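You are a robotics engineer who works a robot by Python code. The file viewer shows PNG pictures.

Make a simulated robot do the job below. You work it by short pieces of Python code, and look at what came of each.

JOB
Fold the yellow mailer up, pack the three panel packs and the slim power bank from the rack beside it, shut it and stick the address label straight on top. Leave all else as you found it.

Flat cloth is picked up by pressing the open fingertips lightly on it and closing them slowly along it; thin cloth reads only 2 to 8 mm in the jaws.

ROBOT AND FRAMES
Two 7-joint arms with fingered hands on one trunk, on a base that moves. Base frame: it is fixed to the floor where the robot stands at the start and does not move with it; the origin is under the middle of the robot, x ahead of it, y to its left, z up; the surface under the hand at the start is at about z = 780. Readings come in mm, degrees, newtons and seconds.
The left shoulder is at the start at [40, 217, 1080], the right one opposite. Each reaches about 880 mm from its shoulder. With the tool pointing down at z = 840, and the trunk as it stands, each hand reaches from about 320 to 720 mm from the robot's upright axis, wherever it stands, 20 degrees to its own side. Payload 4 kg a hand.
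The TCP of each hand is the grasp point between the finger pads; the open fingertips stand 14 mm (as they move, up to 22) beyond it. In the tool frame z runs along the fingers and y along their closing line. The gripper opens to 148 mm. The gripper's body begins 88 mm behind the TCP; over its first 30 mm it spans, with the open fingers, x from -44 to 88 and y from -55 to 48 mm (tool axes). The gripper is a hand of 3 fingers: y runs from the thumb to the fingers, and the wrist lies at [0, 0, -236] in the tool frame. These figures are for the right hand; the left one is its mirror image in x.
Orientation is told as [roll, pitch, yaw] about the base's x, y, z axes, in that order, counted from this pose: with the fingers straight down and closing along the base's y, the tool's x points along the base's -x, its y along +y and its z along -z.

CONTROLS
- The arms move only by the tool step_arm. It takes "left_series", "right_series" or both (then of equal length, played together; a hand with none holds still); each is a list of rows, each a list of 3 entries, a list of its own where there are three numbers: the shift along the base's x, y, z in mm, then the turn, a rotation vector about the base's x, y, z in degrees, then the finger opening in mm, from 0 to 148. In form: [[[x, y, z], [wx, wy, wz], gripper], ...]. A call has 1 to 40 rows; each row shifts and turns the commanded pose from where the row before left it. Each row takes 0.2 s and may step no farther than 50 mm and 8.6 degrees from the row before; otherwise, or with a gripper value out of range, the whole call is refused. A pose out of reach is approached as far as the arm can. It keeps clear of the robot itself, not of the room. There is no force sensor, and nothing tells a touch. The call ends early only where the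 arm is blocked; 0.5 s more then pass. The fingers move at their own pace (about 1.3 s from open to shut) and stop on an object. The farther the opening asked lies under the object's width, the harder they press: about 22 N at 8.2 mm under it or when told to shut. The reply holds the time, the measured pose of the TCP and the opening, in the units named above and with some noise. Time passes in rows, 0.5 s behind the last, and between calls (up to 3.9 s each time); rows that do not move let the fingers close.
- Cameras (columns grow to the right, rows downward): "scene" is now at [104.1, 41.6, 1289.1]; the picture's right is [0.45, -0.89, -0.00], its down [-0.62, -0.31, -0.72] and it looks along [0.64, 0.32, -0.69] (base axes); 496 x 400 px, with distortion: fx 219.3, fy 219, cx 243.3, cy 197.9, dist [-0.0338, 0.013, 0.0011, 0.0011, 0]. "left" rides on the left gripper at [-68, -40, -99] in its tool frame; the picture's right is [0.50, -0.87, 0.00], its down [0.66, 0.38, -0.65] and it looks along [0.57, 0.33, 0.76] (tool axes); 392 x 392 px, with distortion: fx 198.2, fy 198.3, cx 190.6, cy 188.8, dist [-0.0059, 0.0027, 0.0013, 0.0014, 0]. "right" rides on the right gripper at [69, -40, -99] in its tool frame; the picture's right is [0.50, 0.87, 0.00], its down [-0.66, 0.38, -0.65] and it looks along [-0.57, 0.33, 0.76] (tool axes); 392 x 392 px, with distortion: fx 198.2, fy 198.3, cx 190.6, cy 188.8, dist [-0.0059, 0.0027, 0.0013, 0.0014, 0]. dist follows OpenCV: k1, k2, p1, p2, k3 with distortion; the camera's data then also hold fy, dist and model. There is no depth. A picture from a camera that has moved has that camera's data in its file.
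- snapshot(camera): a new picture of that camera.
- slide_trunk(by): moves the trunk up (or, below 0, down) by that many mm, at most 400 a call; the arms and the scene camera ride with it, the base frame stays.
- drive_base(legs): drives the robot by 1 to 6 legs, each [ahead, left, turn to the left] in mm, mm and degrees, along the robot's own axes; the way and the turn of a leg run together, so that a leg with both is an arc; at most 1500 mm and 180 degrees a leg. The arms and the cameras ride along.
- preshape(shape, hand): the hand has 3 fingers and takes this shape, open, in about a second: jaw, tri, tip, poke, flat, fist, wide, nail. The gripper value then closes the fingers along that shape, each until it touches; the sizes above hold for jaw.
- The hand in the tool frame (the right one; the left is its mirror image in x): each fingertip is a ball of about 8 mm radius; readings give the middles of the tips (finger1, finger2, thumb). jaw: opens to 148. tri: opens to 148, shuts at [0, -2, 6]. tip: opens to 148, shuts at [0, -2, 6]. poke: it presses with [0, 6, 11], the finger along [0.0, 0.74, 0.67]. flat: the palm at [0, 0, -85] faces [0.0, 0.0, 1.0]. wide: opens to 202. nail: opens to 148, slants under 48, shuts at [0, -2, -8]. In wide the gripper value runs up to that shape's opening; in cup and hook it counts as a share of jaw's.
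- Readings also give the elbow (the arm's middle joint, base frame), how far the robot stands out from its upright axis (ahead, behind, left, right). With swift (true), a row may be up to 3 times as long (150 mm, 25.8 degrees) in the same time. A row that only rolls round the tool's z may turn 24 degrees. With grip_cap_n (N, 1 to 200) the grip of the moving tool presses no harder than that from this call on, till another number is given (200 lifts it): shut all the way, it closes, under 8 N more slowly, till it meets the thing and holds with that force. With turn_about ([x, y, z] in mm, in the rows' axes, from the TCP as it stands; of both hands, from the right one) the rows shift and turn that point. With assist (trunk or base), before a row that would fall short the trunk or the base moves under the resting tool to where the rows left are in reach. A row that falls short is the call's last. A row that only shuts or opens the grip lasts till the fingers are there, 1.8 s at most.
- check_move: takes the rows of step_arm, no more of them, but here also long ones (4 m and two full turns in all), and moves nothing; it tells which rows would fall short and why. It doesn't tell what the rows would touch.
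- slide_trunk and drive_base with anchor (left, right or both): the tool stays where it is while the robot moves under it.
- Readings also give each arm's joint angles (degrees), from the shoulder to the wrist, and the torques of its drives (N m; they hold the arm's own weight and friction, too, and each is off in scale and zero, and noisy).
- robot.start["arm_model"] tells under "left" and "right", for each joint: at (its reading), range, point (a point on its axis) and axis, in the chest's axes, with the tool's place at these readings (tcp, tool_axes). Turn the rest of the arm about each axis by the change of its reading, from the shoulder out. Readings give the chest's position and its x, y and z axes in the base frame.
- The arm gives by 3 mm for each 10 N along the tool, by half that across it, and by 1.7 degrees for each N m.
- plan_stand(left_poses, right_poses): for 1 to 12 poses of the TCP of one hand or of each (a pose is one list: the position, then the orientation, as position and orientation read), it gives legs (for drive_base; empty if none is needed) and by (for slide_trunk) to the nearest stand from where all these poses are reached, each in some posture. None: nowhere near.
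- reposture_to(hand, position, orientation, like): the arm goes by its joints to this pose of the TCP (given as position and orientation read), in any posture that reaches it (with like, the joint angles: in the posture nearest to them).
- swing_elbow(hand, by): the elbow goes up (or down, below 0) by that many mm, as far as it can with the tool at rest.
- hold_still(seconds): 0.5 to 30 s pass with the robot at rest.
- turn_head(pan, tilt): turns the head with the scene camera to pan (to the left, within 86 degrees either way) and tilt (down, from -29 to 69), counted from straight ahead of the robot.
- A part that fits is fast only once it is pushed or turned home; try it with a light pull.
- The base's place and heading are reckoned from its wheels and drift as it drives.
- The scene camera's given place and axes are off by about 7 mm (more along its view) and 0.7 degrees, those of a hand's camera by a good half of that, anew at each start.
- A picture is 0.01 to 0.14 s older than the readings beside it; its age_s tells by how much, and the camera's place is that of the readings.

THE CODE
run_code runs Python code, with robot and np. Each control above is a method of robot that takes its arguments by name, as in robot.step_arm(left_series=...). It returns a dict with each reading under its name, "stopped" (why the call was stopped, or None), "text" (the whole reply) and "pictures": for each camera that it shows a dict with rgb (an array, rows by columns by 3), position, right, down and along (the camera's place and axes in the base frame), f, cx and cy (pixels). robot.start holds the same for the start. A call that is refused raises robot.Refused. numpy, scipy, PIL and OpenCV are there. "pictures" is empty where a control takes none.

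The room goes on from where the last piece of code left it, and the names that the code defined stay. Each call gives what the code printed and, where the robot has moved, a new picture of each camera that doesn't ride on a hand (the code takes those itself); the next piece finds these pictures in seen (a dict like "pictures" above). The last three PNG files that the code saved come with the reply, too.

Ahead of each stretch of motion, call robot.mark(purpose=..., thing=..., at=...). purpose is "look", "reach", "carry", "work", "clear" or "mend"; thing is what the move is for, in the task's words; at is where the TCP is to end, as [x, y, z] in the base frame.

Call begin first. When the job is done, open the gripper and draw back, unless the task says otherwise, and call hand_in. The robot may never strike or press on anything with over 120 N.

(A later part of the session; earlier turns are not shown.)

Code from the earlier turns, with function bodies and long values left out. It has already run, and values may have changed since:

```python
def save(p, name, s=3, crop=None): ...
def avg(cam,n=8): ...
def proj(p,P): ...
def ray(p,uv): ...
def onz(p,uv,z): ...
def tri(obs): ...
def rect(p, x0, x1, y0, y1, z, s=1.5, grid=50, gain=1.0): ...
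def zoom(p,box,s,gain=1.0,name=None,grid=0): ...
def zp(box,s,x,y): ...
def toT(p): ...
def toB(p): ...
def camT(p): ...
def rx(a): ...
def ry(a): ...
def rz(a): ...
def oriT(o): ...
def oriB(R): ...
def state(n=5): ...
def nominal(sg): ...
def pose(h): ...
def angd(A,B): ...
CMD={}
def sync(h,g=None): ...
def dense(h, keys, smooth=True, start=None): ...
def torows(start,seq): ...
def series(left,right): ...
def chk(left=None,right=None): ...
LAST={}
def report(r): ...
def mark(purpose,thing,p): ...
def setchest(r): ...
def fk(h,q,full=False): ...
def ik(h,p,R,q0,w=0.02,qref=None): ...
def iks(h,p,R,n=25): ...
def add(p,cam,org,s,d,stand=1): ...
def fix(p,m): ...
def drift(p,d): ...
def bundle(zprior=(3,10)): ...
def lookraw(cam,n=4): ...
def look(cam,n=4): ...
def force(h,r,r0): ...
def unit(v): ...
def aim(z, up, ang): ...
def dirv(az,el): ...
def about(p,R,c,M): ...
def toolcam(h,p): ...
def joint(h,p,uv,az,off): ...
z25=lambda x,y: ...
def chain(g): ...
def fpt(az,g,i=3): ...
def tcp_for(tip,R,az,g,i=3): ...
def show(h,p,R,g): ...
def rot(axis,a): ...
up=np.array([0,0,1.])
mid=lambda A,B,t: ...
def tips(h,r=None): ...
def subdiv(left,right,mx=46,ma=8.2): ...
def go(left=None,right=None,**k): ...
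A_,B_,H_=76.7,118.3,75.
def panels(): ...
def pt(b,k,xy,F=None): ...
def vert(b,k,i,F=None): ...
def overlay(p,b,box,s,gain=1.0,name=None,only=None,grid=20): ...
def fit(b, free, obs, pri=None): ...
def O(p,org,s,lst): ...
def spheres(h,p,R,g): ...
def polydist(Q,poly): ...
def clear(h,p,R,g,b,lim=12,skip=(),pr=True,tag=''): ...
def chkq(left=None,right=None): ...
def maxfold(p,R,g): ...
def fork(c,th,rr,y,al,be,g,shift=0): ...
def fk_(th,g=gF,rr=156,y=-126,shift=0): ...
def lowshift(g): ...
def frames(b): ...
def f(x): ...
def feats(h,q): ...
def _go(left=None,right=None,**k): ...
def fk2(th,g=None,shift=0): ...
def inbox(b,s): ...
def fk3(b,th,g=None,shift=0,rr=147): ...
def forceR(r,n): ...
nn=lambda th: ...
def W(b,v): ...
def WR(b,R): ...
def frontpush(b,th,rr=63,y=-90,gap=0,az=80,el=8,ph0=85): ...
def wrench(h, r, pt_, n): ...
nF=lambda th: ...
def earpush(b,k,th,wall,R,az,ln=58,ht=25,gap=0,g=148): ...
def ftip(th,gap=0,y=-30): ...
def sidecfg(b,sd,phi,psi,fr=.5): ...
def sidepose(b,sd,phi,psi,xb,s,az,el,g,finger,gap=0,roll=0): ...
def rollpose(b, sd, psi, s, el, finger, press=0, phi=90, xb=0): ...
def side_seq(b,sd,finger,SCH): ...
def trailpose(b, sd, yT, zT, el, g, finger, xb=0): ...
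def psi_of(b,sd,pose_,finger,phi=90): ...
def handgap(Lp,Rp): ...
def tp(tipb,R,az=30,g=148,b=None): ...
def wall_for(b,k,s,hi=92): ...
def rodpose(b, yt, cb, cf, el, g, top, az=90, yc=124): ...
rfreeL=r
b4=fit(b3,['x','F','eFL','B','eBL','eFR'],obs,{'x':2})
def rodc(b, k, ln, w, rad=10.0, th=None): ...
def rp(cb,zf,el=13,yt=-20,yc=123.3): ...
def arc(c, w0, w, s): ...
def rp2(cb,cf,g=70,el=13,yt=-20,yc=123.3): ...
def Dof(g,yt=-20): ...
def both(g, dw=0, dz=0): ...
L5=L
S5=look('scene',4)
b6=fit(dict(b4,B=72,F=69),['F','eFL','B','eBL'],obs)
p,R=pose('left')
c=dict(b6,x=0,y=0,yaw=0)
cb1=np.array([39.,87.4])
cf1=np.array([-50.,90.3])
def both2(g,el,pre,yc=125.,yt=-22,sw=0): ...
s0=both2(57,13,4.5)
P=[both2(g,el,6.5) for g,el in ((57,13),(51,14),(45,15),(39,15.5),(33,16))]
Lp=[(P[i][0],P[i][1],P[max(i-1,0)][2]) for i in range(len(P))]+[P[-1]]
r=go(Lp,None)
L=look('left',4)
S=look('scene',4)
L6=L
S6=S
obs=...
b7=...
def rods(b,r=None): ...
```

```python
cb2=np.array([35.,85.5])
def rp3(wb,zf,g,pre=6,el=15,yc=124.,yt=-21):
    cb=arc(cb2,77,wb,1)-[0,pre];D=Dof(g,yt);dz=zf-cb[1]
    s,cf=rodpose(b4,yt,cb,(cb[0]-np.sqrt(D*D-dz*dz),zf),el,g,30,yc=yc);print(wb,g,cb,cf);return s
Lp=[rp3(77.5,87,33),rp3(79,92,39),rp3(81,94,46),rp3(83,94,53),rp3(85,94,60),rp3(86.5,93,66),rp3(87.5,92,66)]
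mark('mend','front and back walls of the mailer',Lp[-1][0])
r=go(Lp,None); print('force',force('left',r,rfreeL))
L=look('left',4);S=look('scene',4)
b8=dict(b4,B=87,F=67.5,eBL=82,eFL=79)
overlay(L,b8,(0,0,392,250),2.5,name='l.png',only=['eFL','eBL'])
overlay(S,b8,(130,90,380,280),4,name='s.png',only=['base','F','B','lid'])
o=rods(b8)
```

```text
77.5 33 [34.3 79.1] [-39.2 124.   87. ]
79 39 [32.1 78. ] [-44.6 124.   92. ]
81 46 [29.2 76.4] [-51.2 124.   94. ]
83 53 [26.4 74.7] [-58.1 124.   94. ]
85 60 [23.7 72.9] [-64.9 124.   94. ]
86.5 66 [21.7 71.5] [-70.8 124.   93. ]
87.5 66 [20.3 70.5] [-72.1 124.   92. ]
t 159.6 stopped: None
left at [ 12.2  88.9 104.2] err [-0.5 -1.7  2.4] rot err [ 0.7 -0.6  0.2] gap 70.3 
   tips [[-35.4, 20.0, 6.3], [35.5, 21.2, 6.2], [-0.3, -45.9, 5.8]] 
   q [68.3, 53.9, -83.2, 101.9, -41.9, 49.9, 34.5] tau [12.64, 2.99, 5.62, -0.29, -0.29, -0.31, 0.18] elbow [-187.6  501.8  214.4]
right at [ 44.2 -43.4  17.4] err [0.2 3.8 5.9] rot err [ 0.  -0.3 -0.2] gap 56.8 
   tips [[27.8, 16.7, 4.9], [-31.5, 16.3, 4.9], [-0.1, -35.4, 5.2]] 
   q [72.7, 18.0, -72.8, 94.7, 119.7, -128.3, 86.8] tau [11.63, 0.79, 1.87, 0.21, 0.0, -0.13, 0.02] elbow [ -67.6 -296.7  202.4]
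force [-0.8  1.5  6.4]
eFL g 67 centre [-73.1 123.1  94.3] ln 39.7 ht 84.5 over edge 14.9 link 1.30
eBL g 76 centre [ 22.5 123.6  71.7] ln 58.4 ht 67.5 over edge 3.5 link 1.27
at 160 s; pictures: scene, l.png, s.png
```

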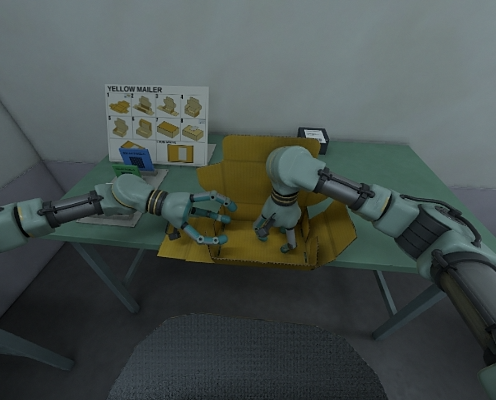

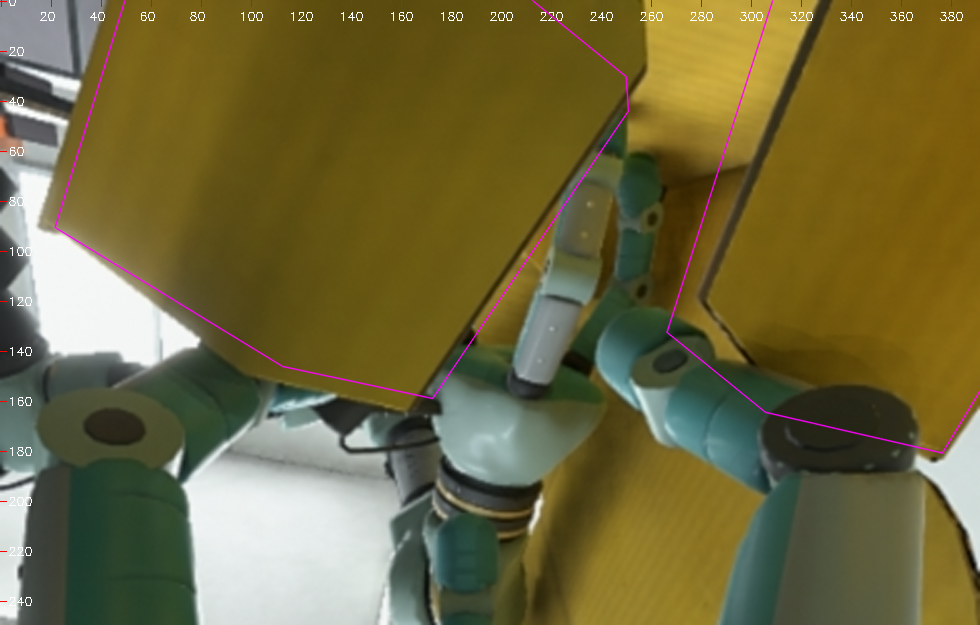

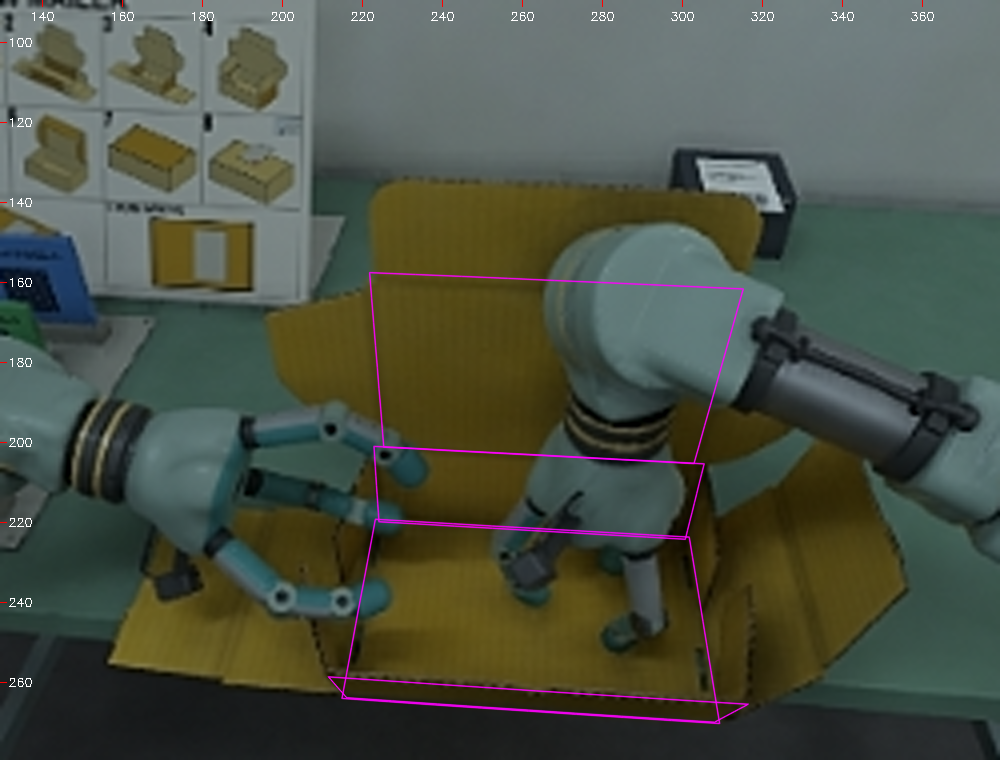

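```python
L7=L;S7=S;R7=look('right',4)
zoom(S7,(150,125,370,275),5,1.6,'s.png',10)
overlay(R7,b8,(0,0,392,392),2.5,name='r.png',only=['base'])
```

```text
at 160 s; pictures: s.png, r.png
```

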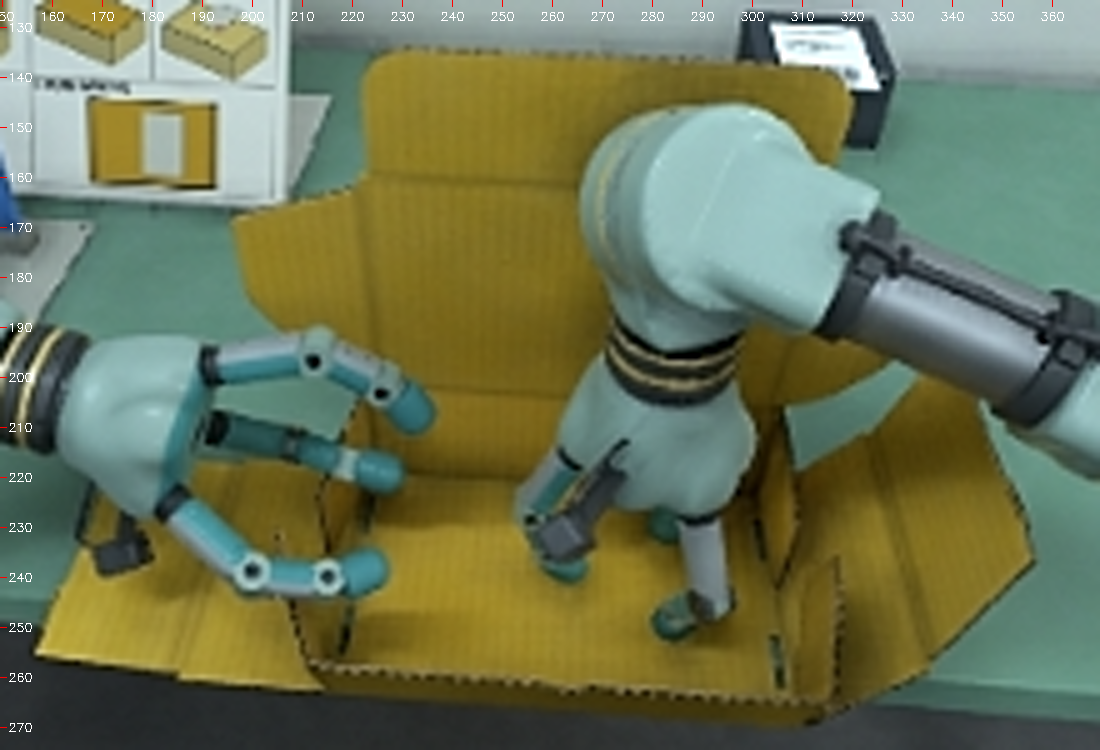

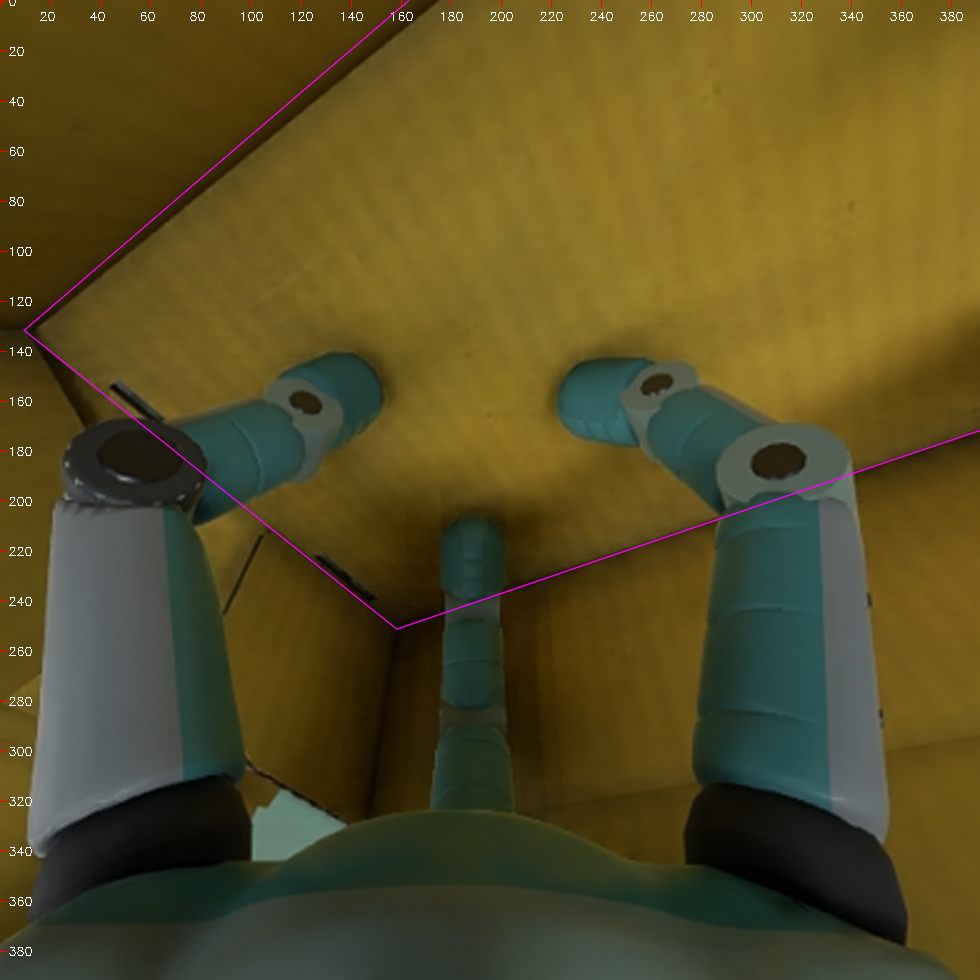

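```python
obs=[(S7,'iL',(-70.5,274.3),np.array([156.7,255.2])),(S7,'oL',(-77,194.5),np.array([185.3,260])),(S7,'F',(-151.7,115.5,-1),np.array([211.3,257.])),(S7,'F',(-151.7,-115.5,-1),np.array([316.5,264.5])),(S7,'eFL',(-133.7,189,-1),np.array([205.,231.5])),(S7,'lid',2,np.array([222,159.5])),(S7,'base',2,np.array([223.3,219.3])),
(L7,'eFL',(-133.7,189,-2.5),np.array([162,164.])),(L7,'eFL',(-81.7,189,-2.5),np.array([257,27.])),(L7,'eFL',(-149.7,115.5,-2.5),np.array([15,91.])),(L7,'eBL',(133.7,189,-2.5),np.array([283,120.])),(L7,'eBL',(149.7,115.5,-2.5),np.array([375,183.])),
(R7,'base',0,np.array([13,131.])),(R7,'base',3,np.array([158,250.]))]
b9=fit(dict(b8,B=90,eBL=70,eFL=70),['x','y','yaw','F','eFL','B','eBL'],obs)
overlay(L7,b9,(0,0,392,250),2.5,name='l.png',only=['eFL','eBL'])
overlay(S7,b9,(130,90,380,280),4,name='s.png',only=['base','F','B','lid','eFL','eBL','iL','oR','iR','eFR','eBR'])
o=rods(b9)
```

```text
{'x': 37.8, 'y': -4.3, 'yaw': 1.7, 'F': 66.9, 'eFL': 70.2, 'B': 91.9, 'eBL': 73.9} rms 1.26
eFL g 67 centre [-75.9 129.1  95.5] ln 40.2 ht 86.4 over edge 16.8 link 1.51
eBL g 76 centre [ 23.1 130.2  72.5] ln 53.3 ht 73.0 over edge 6.7 link 1.49
at 160 s; pictures: l.png, s.png
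```

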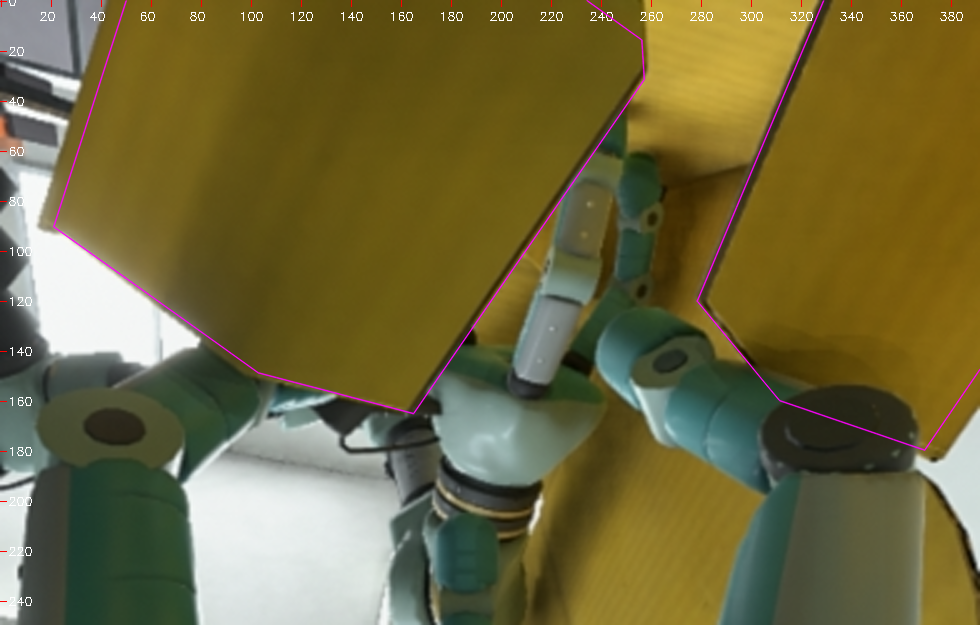

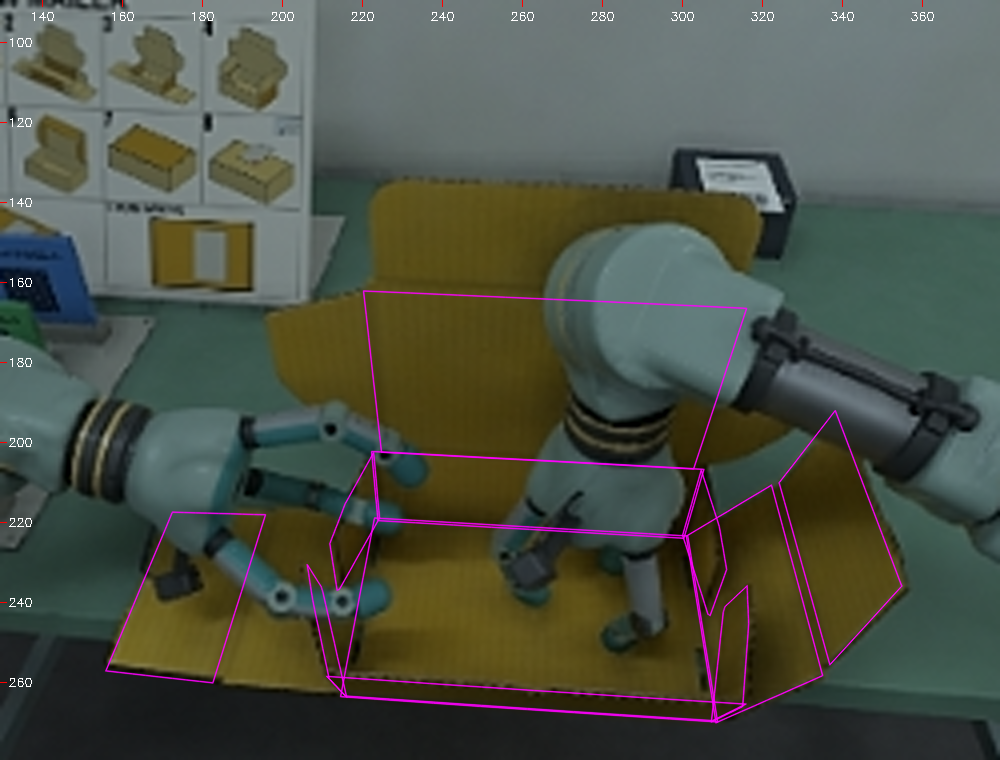

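```python
cb3=np.array([22.,72.5]);cf3=np.array([-74.5,87.5])
def both3(g,pb=5.5,pf=7,el=16,yc=129.,yt=-26):
    D=Dof(g,yt)
    for u in np.arange(0,1.2,.005):
        wf=67+21*u; wb=91.9-2.5*u
        cbb=arc(cb3,91.9,wb,1);cff=arc(cf3,67,wf,-1)
        if np.linalg.norm(cbb-cff)<=D: break
    print(g,round(D,1),round(wb,1),round(wf,1),cbb,cff)
    return rodpose(b9,yt,cbb-[0,pb],cff-[0,pf],el,g,30,yc=yc)[0]
s0=both3(66,3,0,15.5); print(s0[0],CMD['left'][0])
P=[both3(g) for g in (66,60,54,48,42,36,30,25,20)]
Lp=[s0]+[(P[i][0],P[i][1],P[max(i-1,0)][2]) for i in range(len(P))]+[P[-1]]
for s in Lp: print(s[0],s[2])
clear('left',*Lp[-1],b9,lim=25)
```

```text
66 97.5 91.9 67.2 [22.  72.5] [-74.2  87.5]
[12.7 91.4 98.3] [ 12.7  90.6 101.7]
66 97.5 91.9 67.2 [22.  72.5] [-74.2  87.5]
60 93.9 91.6 69.7 [22.4 72.8] [-70.4  87.3]
54 90.4 91.3 72.4 [22.8 73.1] [-66.5  86.9]
48 87.0 91.0 74.9 [23.2 73.4] [-62.7  86.4]
42 83.5 90.7 77.4 [23.6 73.7] [-59.   85.7]
36 79.8 90.3 80.1 [24. 74.] [-55.   84.7]
30 75.8 90.0 83.1 [24.4 74.3] [-50.7  83.5]
25 72.5 89.7 85.5 [24.8 74.5] [-47.3  82.4]
20 69.3 89.4 88.0 [25.2 74.8] [-43.7  81. ]
[12.7 91.4 98.3] 66
[11.4 91.2 93.5] 66
[13.4 91.6 92.5] 66
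[15.4 91.9 91.5] 60
[17.2 92.2 90.5] 54
[19.  92.6 89.3] 48
[21.  92.9 88. ] 42
[23.  93.3 86.5] 36
[24.6 93.6 85.1] 30
[26.3 93.9 83.7] 25
[26.3 93.9 83.7] 20
 left [26. 94. 84.] {'eFL': 'f150_mid -10', 'eBL': 'f-90_mid -9', 'oL': 'cam 21', 'sL': 'cam 16', 'iL': 'cam 6', 'table': 'cam 8'}
at 160 s; pictures: none, as the robot has not moved
```

```python
Lp=[s0]+[(P[i][0],P[i][1],P[max(i-1,0)][2]) for i in range(len(P)-1)]+[P[-2]]
mark('work','front and back walls of the mailer',Lp[-1][0])
r=go(Lp,None); print('force',force('left',r,rfreeL))
L=look('left',4);S=look('scene',4)
b10=dict(b9,B=89.5,F=85.5)
overlay(L,b10,(0,0,392,250),2.5,name='l.png',only=['eFL','eBL'])
overlay(S,b10,(130,90,380,280),4,name='s.png',only=['base','F','B','lid'])
o=rods(b10)
```

```text
t 162.3 stopped: None
left at [24.6 92.7 86. ] err [-0.  -0.9  0.9] rot err [ 0.1 -0.   0.1] gap 27.6 
   tips [[-5.8, 6.7, 1.2], [9.3, 5.5, 0.6], [-0.2, -18.6, 2.7]] 
   q [65.8, 53.0, -81.6, 99.3, -43.6, 50.1, 26.6] tau [15.16, 4.47, 7.2, 1.16, -0.03, -0.24, -0.03] elbow [-187.5  495.3  203. ]
right at [ 44.4 -43.2  17.4] err [0.4 3.9 5.9] rot err [ 0.  -0.3 -0.2] gap 57.2 
   tips [[27.8, 16.7, 4.9], [-31.5, 16.3, 4.9], [-0.1, -35.4, 5.2]] 
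   q [72.8, 18.1, -72.9, 94.8, 119.8, -128.3, 87.0] tau [10.67, 1.12, 1.77, 0.39, 0.03, -0.09, 0.0] elbow [ -66.6 -296.2  203.5]
force [-0.6 -0.   2.8]
eFL g 6 centre [-41.  130.7  83.4] ln 44.7 ht 79.1 over edge 9.8 link 1.61
eBL g 21 centre [ 25.3 130.5  74.3] ln 54.1 ht 72.6 over edge 6.7 link 1.55
at 163 s; pictures: scene, l.png, s.png
```

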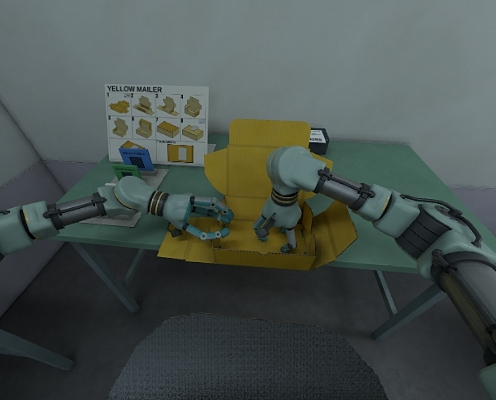

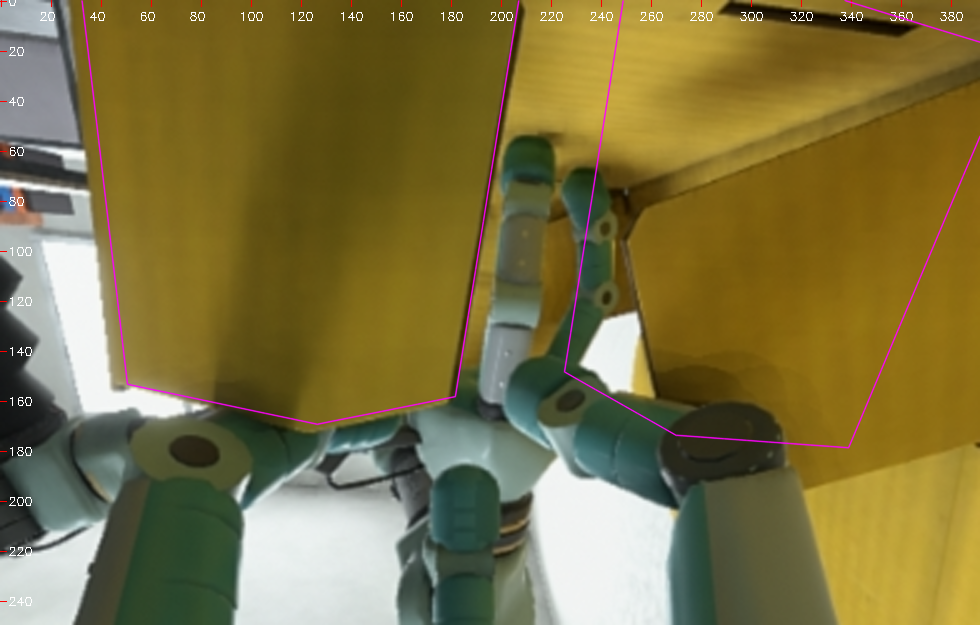

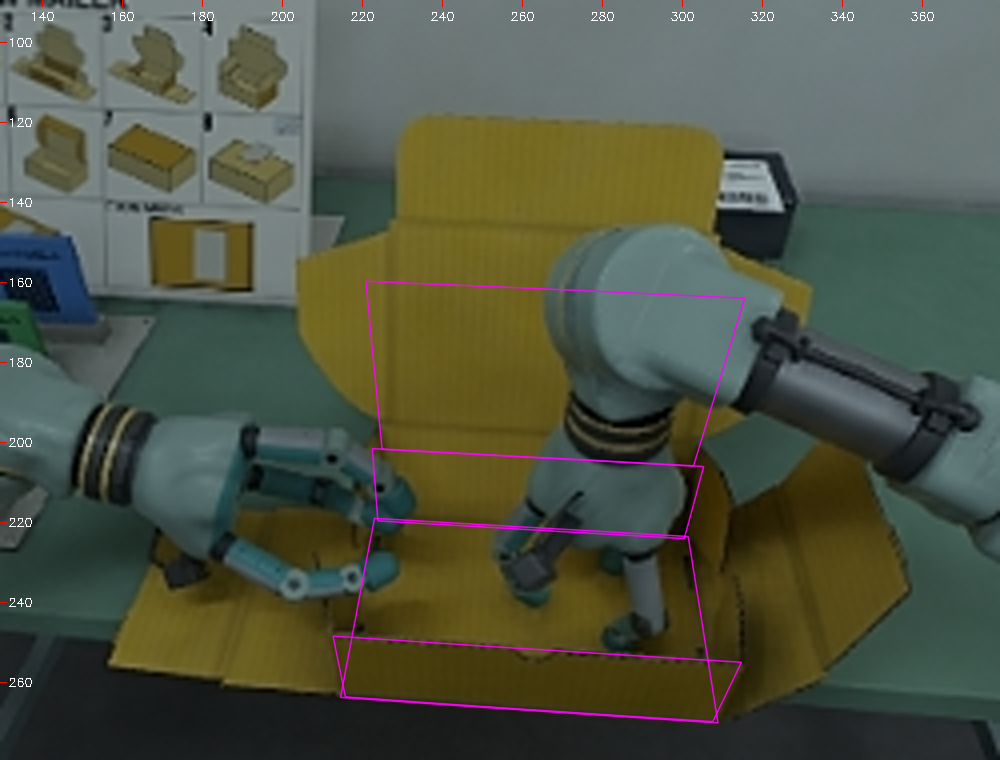

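```python
L8=L;S8=S
obs=[(L8,'eBL',(81.7,189,-2.5),np.array([251,95.])),(S8,'lid',2,np.array([227.7,144.3])),(S8,'F',(-151.7,115.5,-1),np.array([212.8,249.])),(S8,'iL',(-70.5,274.3),np.array([156.7,255.4])),(S8,'oL',(-77,194.5),np.array([185.3,260.3])),(L8,'eFL',(-133.7,189,-2.5),np.array([180,162.])),(L8,'eFL',(-149.7,115.5,-2.5),np.array([44,155.]))]
b11=fit(dict(b9,B=60,F=85,eBL=85),['x','yaw','F','eFL','B','eBL'],obs,{'x':2,'yaw':1})
overlay(L8,b11,(0,0,392,250),2.5,name='l.png',only=['eFL','eBL'])
o=rods(b11)
for w in (60,70,80,90): print(w,rodc(b11,'eBL',37,w,8))
```

```text
{'x': 37.3, 'yaw': 0.9, 'F': 84.5, 'eFL': 70.1, 'B': 64.2, 'eBL': 82.0} rms 0.48
eFL g 6 centre [-42.6 130.6  83.4] ln 44.5 ht 78.6 over edge 9.3 link 1.63
eBL g 21 centre [ 22.4 126.8  74.3] ln 81.5 ht 42.1 over edge -14.9 link 1.43
60 [ 83.3 120.7  87.4]
70 [ 68.3 120.7  87.2]
80 [ 53.5 120.7  84.4]
90 [ 39.4 120.7  79.1]
at 163 s; pictures: l.png
```

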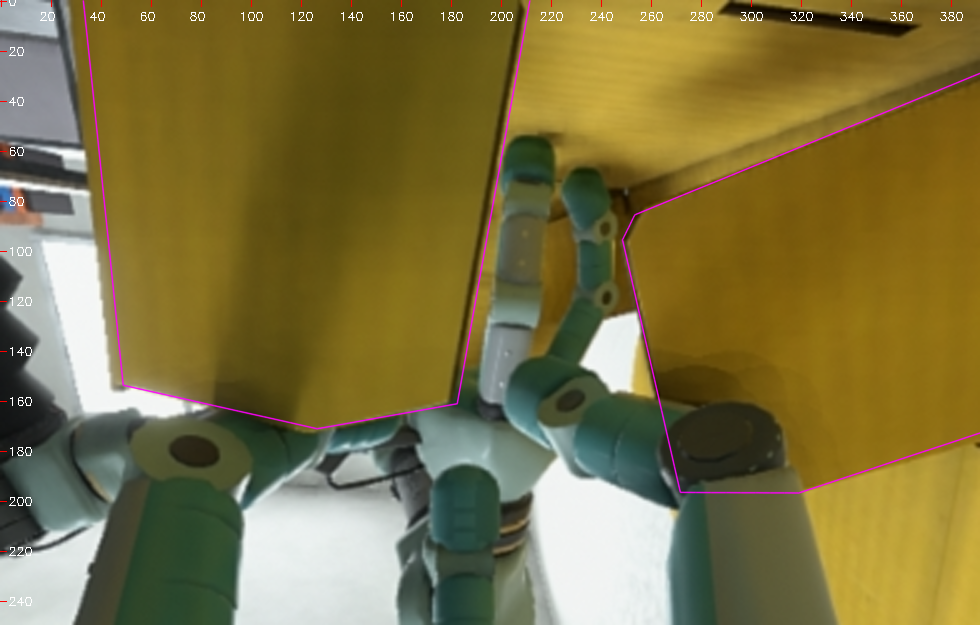

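```python
G=46
def rp4(cb,zf,el=13,yt=-20,yc=121.):
    D=Dof(G,yt);dz=zf-cb[1]
    return rodpose(b11,yt,cb,(cb[0]-np.sqrt(D*D-dz*dz),zf),el,G,30,yc=yc)
p0,R0,g0=CMD['left']
c=rodc(b11,'eBL',37,64,8)
keys=[(2,p0+[-5,0,26],R0,25),(3,*rp4((58,103),108)[0]),(2,*rp4((c[0],c[2]+6),103)[0]),(2,*rp4((c[0],c[2]-1),100)[0])]
for w,zf,pre in ((68,99,2),(73,98,2.5),(78,97,3),(83,96,3.5),(87,95,4),(90,94,5)):
    c=rodc(b11,'eBL',37,w,8); s,cf=rp4((c[0],c[2]-pre),zf); keys.append((1,*s)); print(w,c,cf)
Lp=dense('left',keys)
for s in Lp[:9]: clear('left',*s,dict(b11,F=68),lim=10)
clear('left',*Lp[-1],dict(b11,F=68,B=90),lim=20)
mark('mend','back wall of the mailer',Lp[-1][0])
r=go(Lp,None); print('force',force('left',r,rfreeL))
L=look('left',4);S=look('scene',4)
b12=dict(b11,B=90,F=68)
overlay(L,b12,(0,0,392,250),2.5,name='l.png',only=['eFL','eBL'])
overlay(S,b12,(130,90,380,280),4,name='s.png',only=['base','F','B','lid'])
o=rods(b12)
```

```text
68 [ 71.3 120.7  87.4] [ -9.2 121.   99. ]
73 [ 63.8 120.7  86.6] [-16.6 121.   98. ]
78 [ 56.4 120.7  85.2] [-23.8 121.   97. ]
83 [ 49.2 120.7  83.1] [-30.8 121.   96. ]
87 [ 43.5 120.7  81. ] [-36.1 121.   95. ]
90 [ 39.4 120.7  79.1] [-39.8 121.   94. ]
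 left [ 20.  94. 101.] {'eFL': 'f150_mid -1', 'eBL': 'f-90_mid 4'}
 left [ 20.  94. 111.] {'eFL': 'f150_mid 9', 'eBL': 'f-90_mid 9'}
 left [ 26.  93. 117.] {'eBL': 'f-90_mid 6'}
 left [ 40.  93. 122.] {'eBL': 'f-90_mid 8'}
 left [ 54.  92. 124.] {'eBL': 'f-90_mid 8'}
 left [ 67.  92. 121.] {'eBL': 'f-90_mid 5'}
 left [ 75.  93. 117.] {'eBL': 'f-90_mid 3'}
 left [ 76.  93. 114.] {'eBL': 'f-90_mid -1'}
 left [ 76.  93. 112.] {'eBL': 'f-90_mid -4'}
 left [ 40.  92. 102.] {'eFL': 'f150_mid 3', 'eBL': 'f-90_mid -8', 'wL': 'body 17', 'iL': 'cam 19'}
t 167.1 stopped: None
left at [ 41.6  91.2 103.7] err [ 1.5 -0.8  1.8] rot err [ 0.3 -0.8  0.1] gap 45.5 
   tips [[-26.6, 16.4, 5.2], [26.9, 15.6, 6.1], [-0.5, -29.6, 5.3]] 
   q [66.9, 50.3, -80.5, 93.3, -41.0, 57.0, 29.5] tau [13.35, 2.72, 5.27, 0.72, -0.16, 0.36, 0.31] elbow [-175.5  484.7  202. ]
right at [ 44.4 -43.3  17.4] err [0.4 3.8 5.9] rot err [ 0.  -0.2 -0.2] gap 57.1 
   tips [[27.8, 16.7, 4.9], [-31.5, 16.3, 4.9], [-0.1, -35.4, 5.2]] 
   q [72.8, 18.1, -72.9, 94.9, 119.8, -128.3, 87.0] tau [11.43, 0.33, 1.72, 0.44, 0.13, -0.1, -0.15] elbow [ -66.1 -295.5  204.7]
force [2.7 0.1 4.7]
eFL g 46 centre [-44.6 139.3  97.4] ln 70.0 ht 77.1 over edge 18.4 link 1.85
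eBL g 43 centre [ 40.6 120.6  77.2] ln 36.5 ht 76.0 over edge 6.0 link 1.29
at 167 s; pictures: scene, l.png, s.png
```

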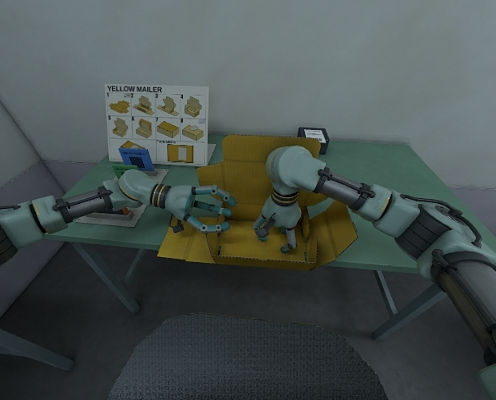

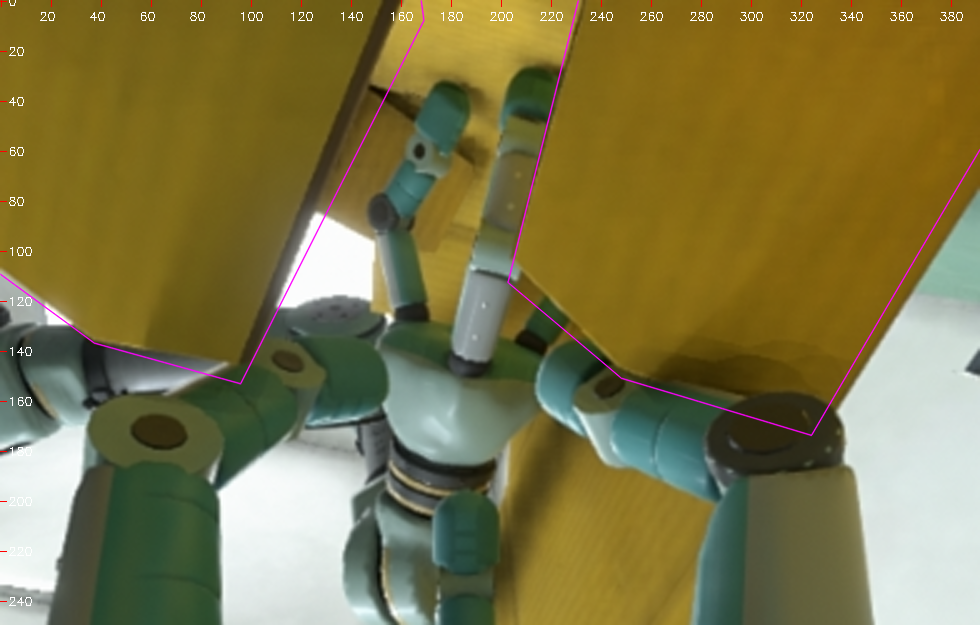

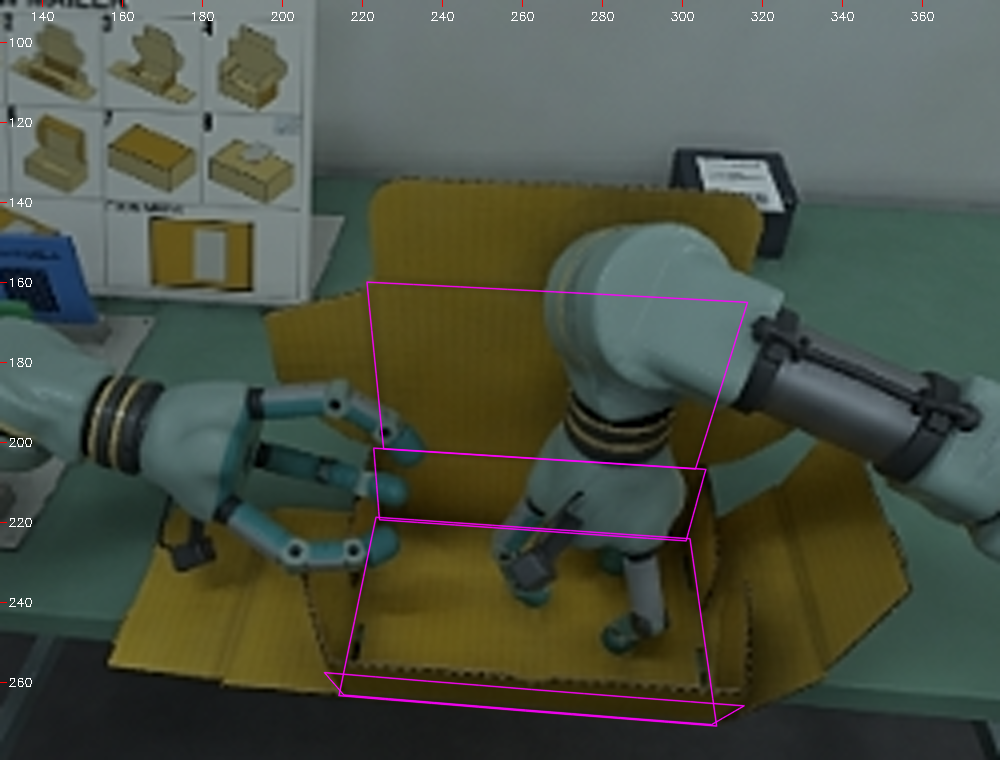

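```python
b12=dict(b11,x=37.6,yaw=1.6,B=91,F=71,lid=4)
RR=CMD['right'][1]
def xfor(F,y,z,R=RR,g=60):
    for x in np.arange(-170,-90,.5):
        o=clear('right',W(b12,[x,y,z]),R,g,dict(b12,F=F),lim=-1.0,pr=False)
        if 'F' in o: return x,o
print(xfor(71,75,62),xfor(80,75,62),xfor(88.5,75,62))
keys=[(2,W(b12,[-3,-37,52]),RR,60),(3,W(b12,[-45,-18,104]),RR,60),(3,W(b12,[-112,30,108]),RR,60),(2,W(b12,[-150,65,88]),RR,60),(2,W(b12,[-148,75,63]),RR,60)]
Rp=dense('right',keys)
for s in Rp: clear('right',*s,b12,lim=15)
Rp2=dense('right',[(4,W(b12,[-122,75,62]),RR,60)],start=Rp[-1])
print(handgap([CMD['left']],Rp+Rp2),chkq(None,Rp+Rp2))
```

```text
(np.float64(-153.5), {'F': 'f150_mid -1'}) (np.float64(-142.0), {'F': 'f150_mid -1'}) (np.float64(-132.0), {'F': 'f150_mid -1'})
 right [ 41. -45.  32.] {'base': 'f30_tip 15', 'B': 'f150_prox 8', 'lid': 'f150_prox 8', 'tuck': 'wrist -4'}
 right [ 36. -41.  52.] {'lid': 'f150_prox 12', 'tuck': 'wrist 0'}
 right [ 26. -37.  73.] {'tuck': 'wrist 13'}
 right [ 11. -31.  94.] {}
 right [ -7. -24. 104.] {}
 right [-28. -11. 106.] {}
 right [-52.   5. 108.] {}
 right [-75.  23. 108.] {}
 right [-100.   42.  101.] {'F': 'f150_tip 12'}
 right [-114.   57.   88.] {'F': 'f150_tip 9'}
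 right [-114.   63.   76.] {'F': 'f150_tip 2'}
 right [-112.   67.   63.] {'F': 'f150_mid -6'}
42 every row is in reach
at 167 s; pictures: scene
```

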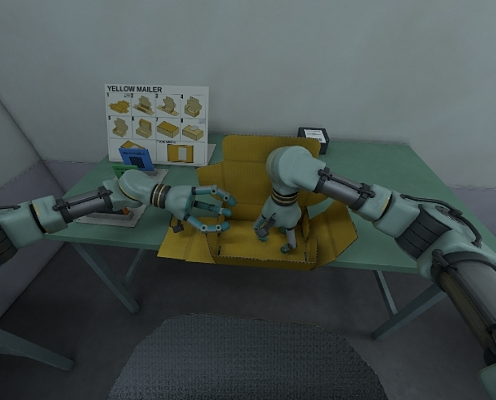

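```python
keys=[(2,W(b12,[-5,-37,52]),RR,60),(3,W(b12,[-48,-18,104]),RR,60),(3,W(b12,[-118,30,108]),RR,60),(2,W(b12,[-158,64,90]),RR,60),(2,W(b12,[-159,74,64]),RR,60),(4,W(b12,[-130.5,75,62]),RR,60)]
Rp=[CMD['right']]+dense('right',keys)
p0,R0,g0=CMD['left']
Lp=[(p0-2.5*up,R0,g0)]
mark('work','front wall of the mailer',Rp[-1][0])
r=go(Lp,Rp); print('force',force('left',r,rfreeL))
L=look('left',4);S=look('scene',4)
b13=dict(b12,F=88.5)
overlay(L,b13,(0,0,392,250),2.5,name='l.png',only=['eFL','eBL'])
overlay(S,b13,(130,90,380,280),4,name='s.png',only=['base','F','B','lid','eFR','eBR','oR','iR'])
o=rods(b13)
```

```text
t 171.1 stopped: None
left at [ 40.5  90.  103.9] err [ 0.4 -2.   4.5] rot err [ 0.4 -1.1  0.1] gap 46.5 
   tips [[-26.6, 16.4, 5.2], [26.9, 15.6, 6.1], [-0.3, -30.9, 6.3]] 
   q [66.8, 50.3, -80.5, 93.4, -41.1, 56.8, 29.4] tau [10.73, 3.85, 2.41, 0.15, -0.79, -0.03, 0.43] elbow [-173.4  486.2  205.1]
right at [-94.5  68.   61.3] err [ 0.4  0.9 -0.7] rot err [-0.2 -0.2 -0.2] gap 59.6 
   tips [[32.8, 18.4, 5.7], [-31.9, 17.7, 6.2], [0.4, -37.7, 5.8]] 
   q [84.0, 3.7, -84.3, 111.3, 127.1, -120.3, 116.7] tau [14.42, 0.28, 6.2, -0.47, -0.25, -0.13, -0.11] elbow [ -45.6 -203.2  266.1]
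force [2.3 0.4 9.9]
eFL g 46 centre [-41.3 129.2  96.3] ln 40.3 ht 94.1 over edge 24.5 link 1.57
eBL g 46 centre [ 41.8 120.2  76.9] ln 33.9 ht 76.2 over edge 6.1 link 1.32
at 171 s; pictures: scene, l.png, s.png
```

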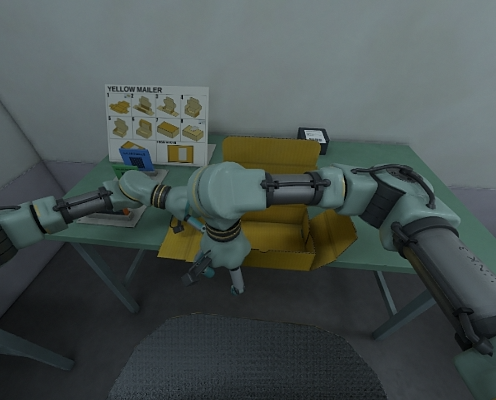

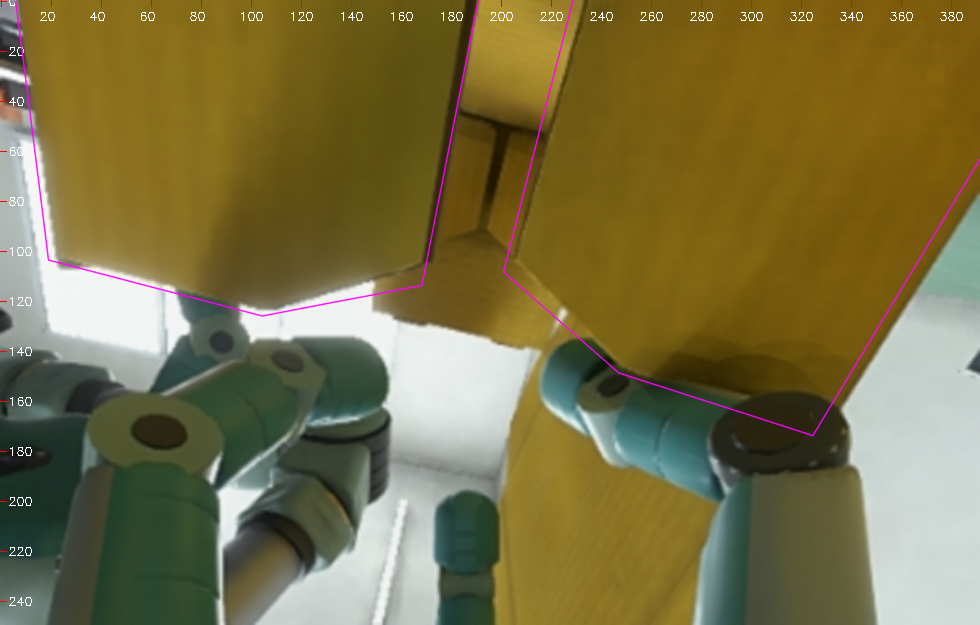

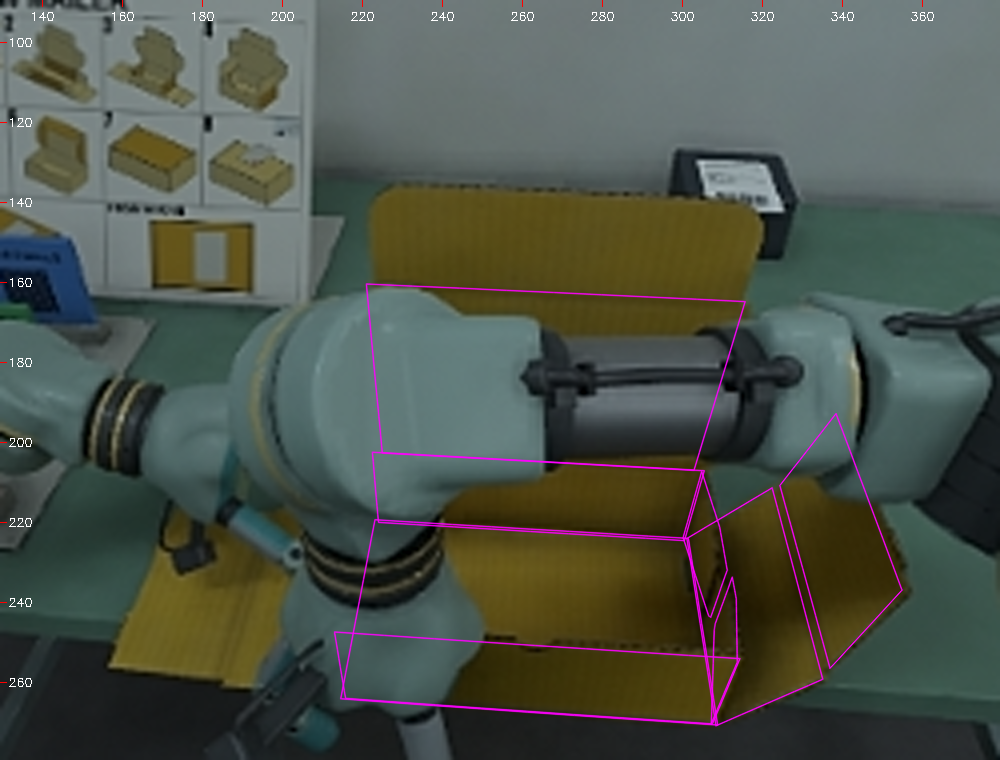

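```python
Lp=[rp4((39.4,71.6),zf)[0] for zf in (85,78)]+[rp4((39.6,70.8),zf)[0] for zf in (73,70.5)]
clear('left',*Lp[-1],b13,lim=20)
mark('work','left ears of the mailer',Lp[-1][0])
r=go(Lp,None); print('force',force('left',r,rfreeL))
L=look('left',4);Rr=look('right',4)
b13=dict(b12,F=90,eFL=73)
overlay(L,b13,(0,0,392,250),2.5,name='l.png',only=['eFL','eBL'])
overlay(Rr,b13,(0,0,392,392),2.5,name='r.png',only=['base','F','B','eFR','eBR','oR','iR'])
o=rods(b13)
```

```text
left [35. 92. 89.] {'eFL': 'f150_mid -11', 'eBL': 'f-90_mid -10', 'wL': 'f-90_prox 19', 'oL': 'cam 16', 'sL': 'cam 11', 'iL': 'cam 5', 'table': 'cam 7'}
t 172.5 stopped: None
left at [36.1 92.1 95.6] err [1.6 0.2 6.5] rot err [ 0.7 -0.3  0.1] gap 44.9 
   tips [[-21.6, 16.8, 5.6], [26.9, 15.6, 6.1], [-0.3, -30.9, 6.3]] 
   q [63.1, 52.0, -77.5, 97.4, -43.4, 51.5, 20.1] tau [9.55, 4.26, 0.92, -0.63, -1.48, -0.57, 0.04] elbow [-187.8  492.1  194.7]
right at [-94.4  68.1  61.1] err [ 0.5  1.1 -0.9] rot err [-0.2 -0.1 -0.2] gap 60.9 
   tips [[32.8, 18.4, 5.7], [-32.6, 19.7, 4.5], [0.4, -37.7, 5.8]] 
   q [83.9, 3.7, -84.3, 111.2, 127.0, -120.3, 116.5] tau [14.37, -0.49, 6.4, 0.15, -0.12, -0.16, -0.08] elbow [ -43.1 -205.7  264.7]
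force [-0.3  2.1 14.9]
eFL g 46 centre [-40.8 126.5  77.2] ln 37.5 ht 75.9 over edge 6.1 link 1.41
eBL g 46 centre [ 42.1 120.2  77.8] ln 33.6 ht 77.1 over edge 6.9 link 1.25
at 172 s; pictures: scene, l.png, r.png
```

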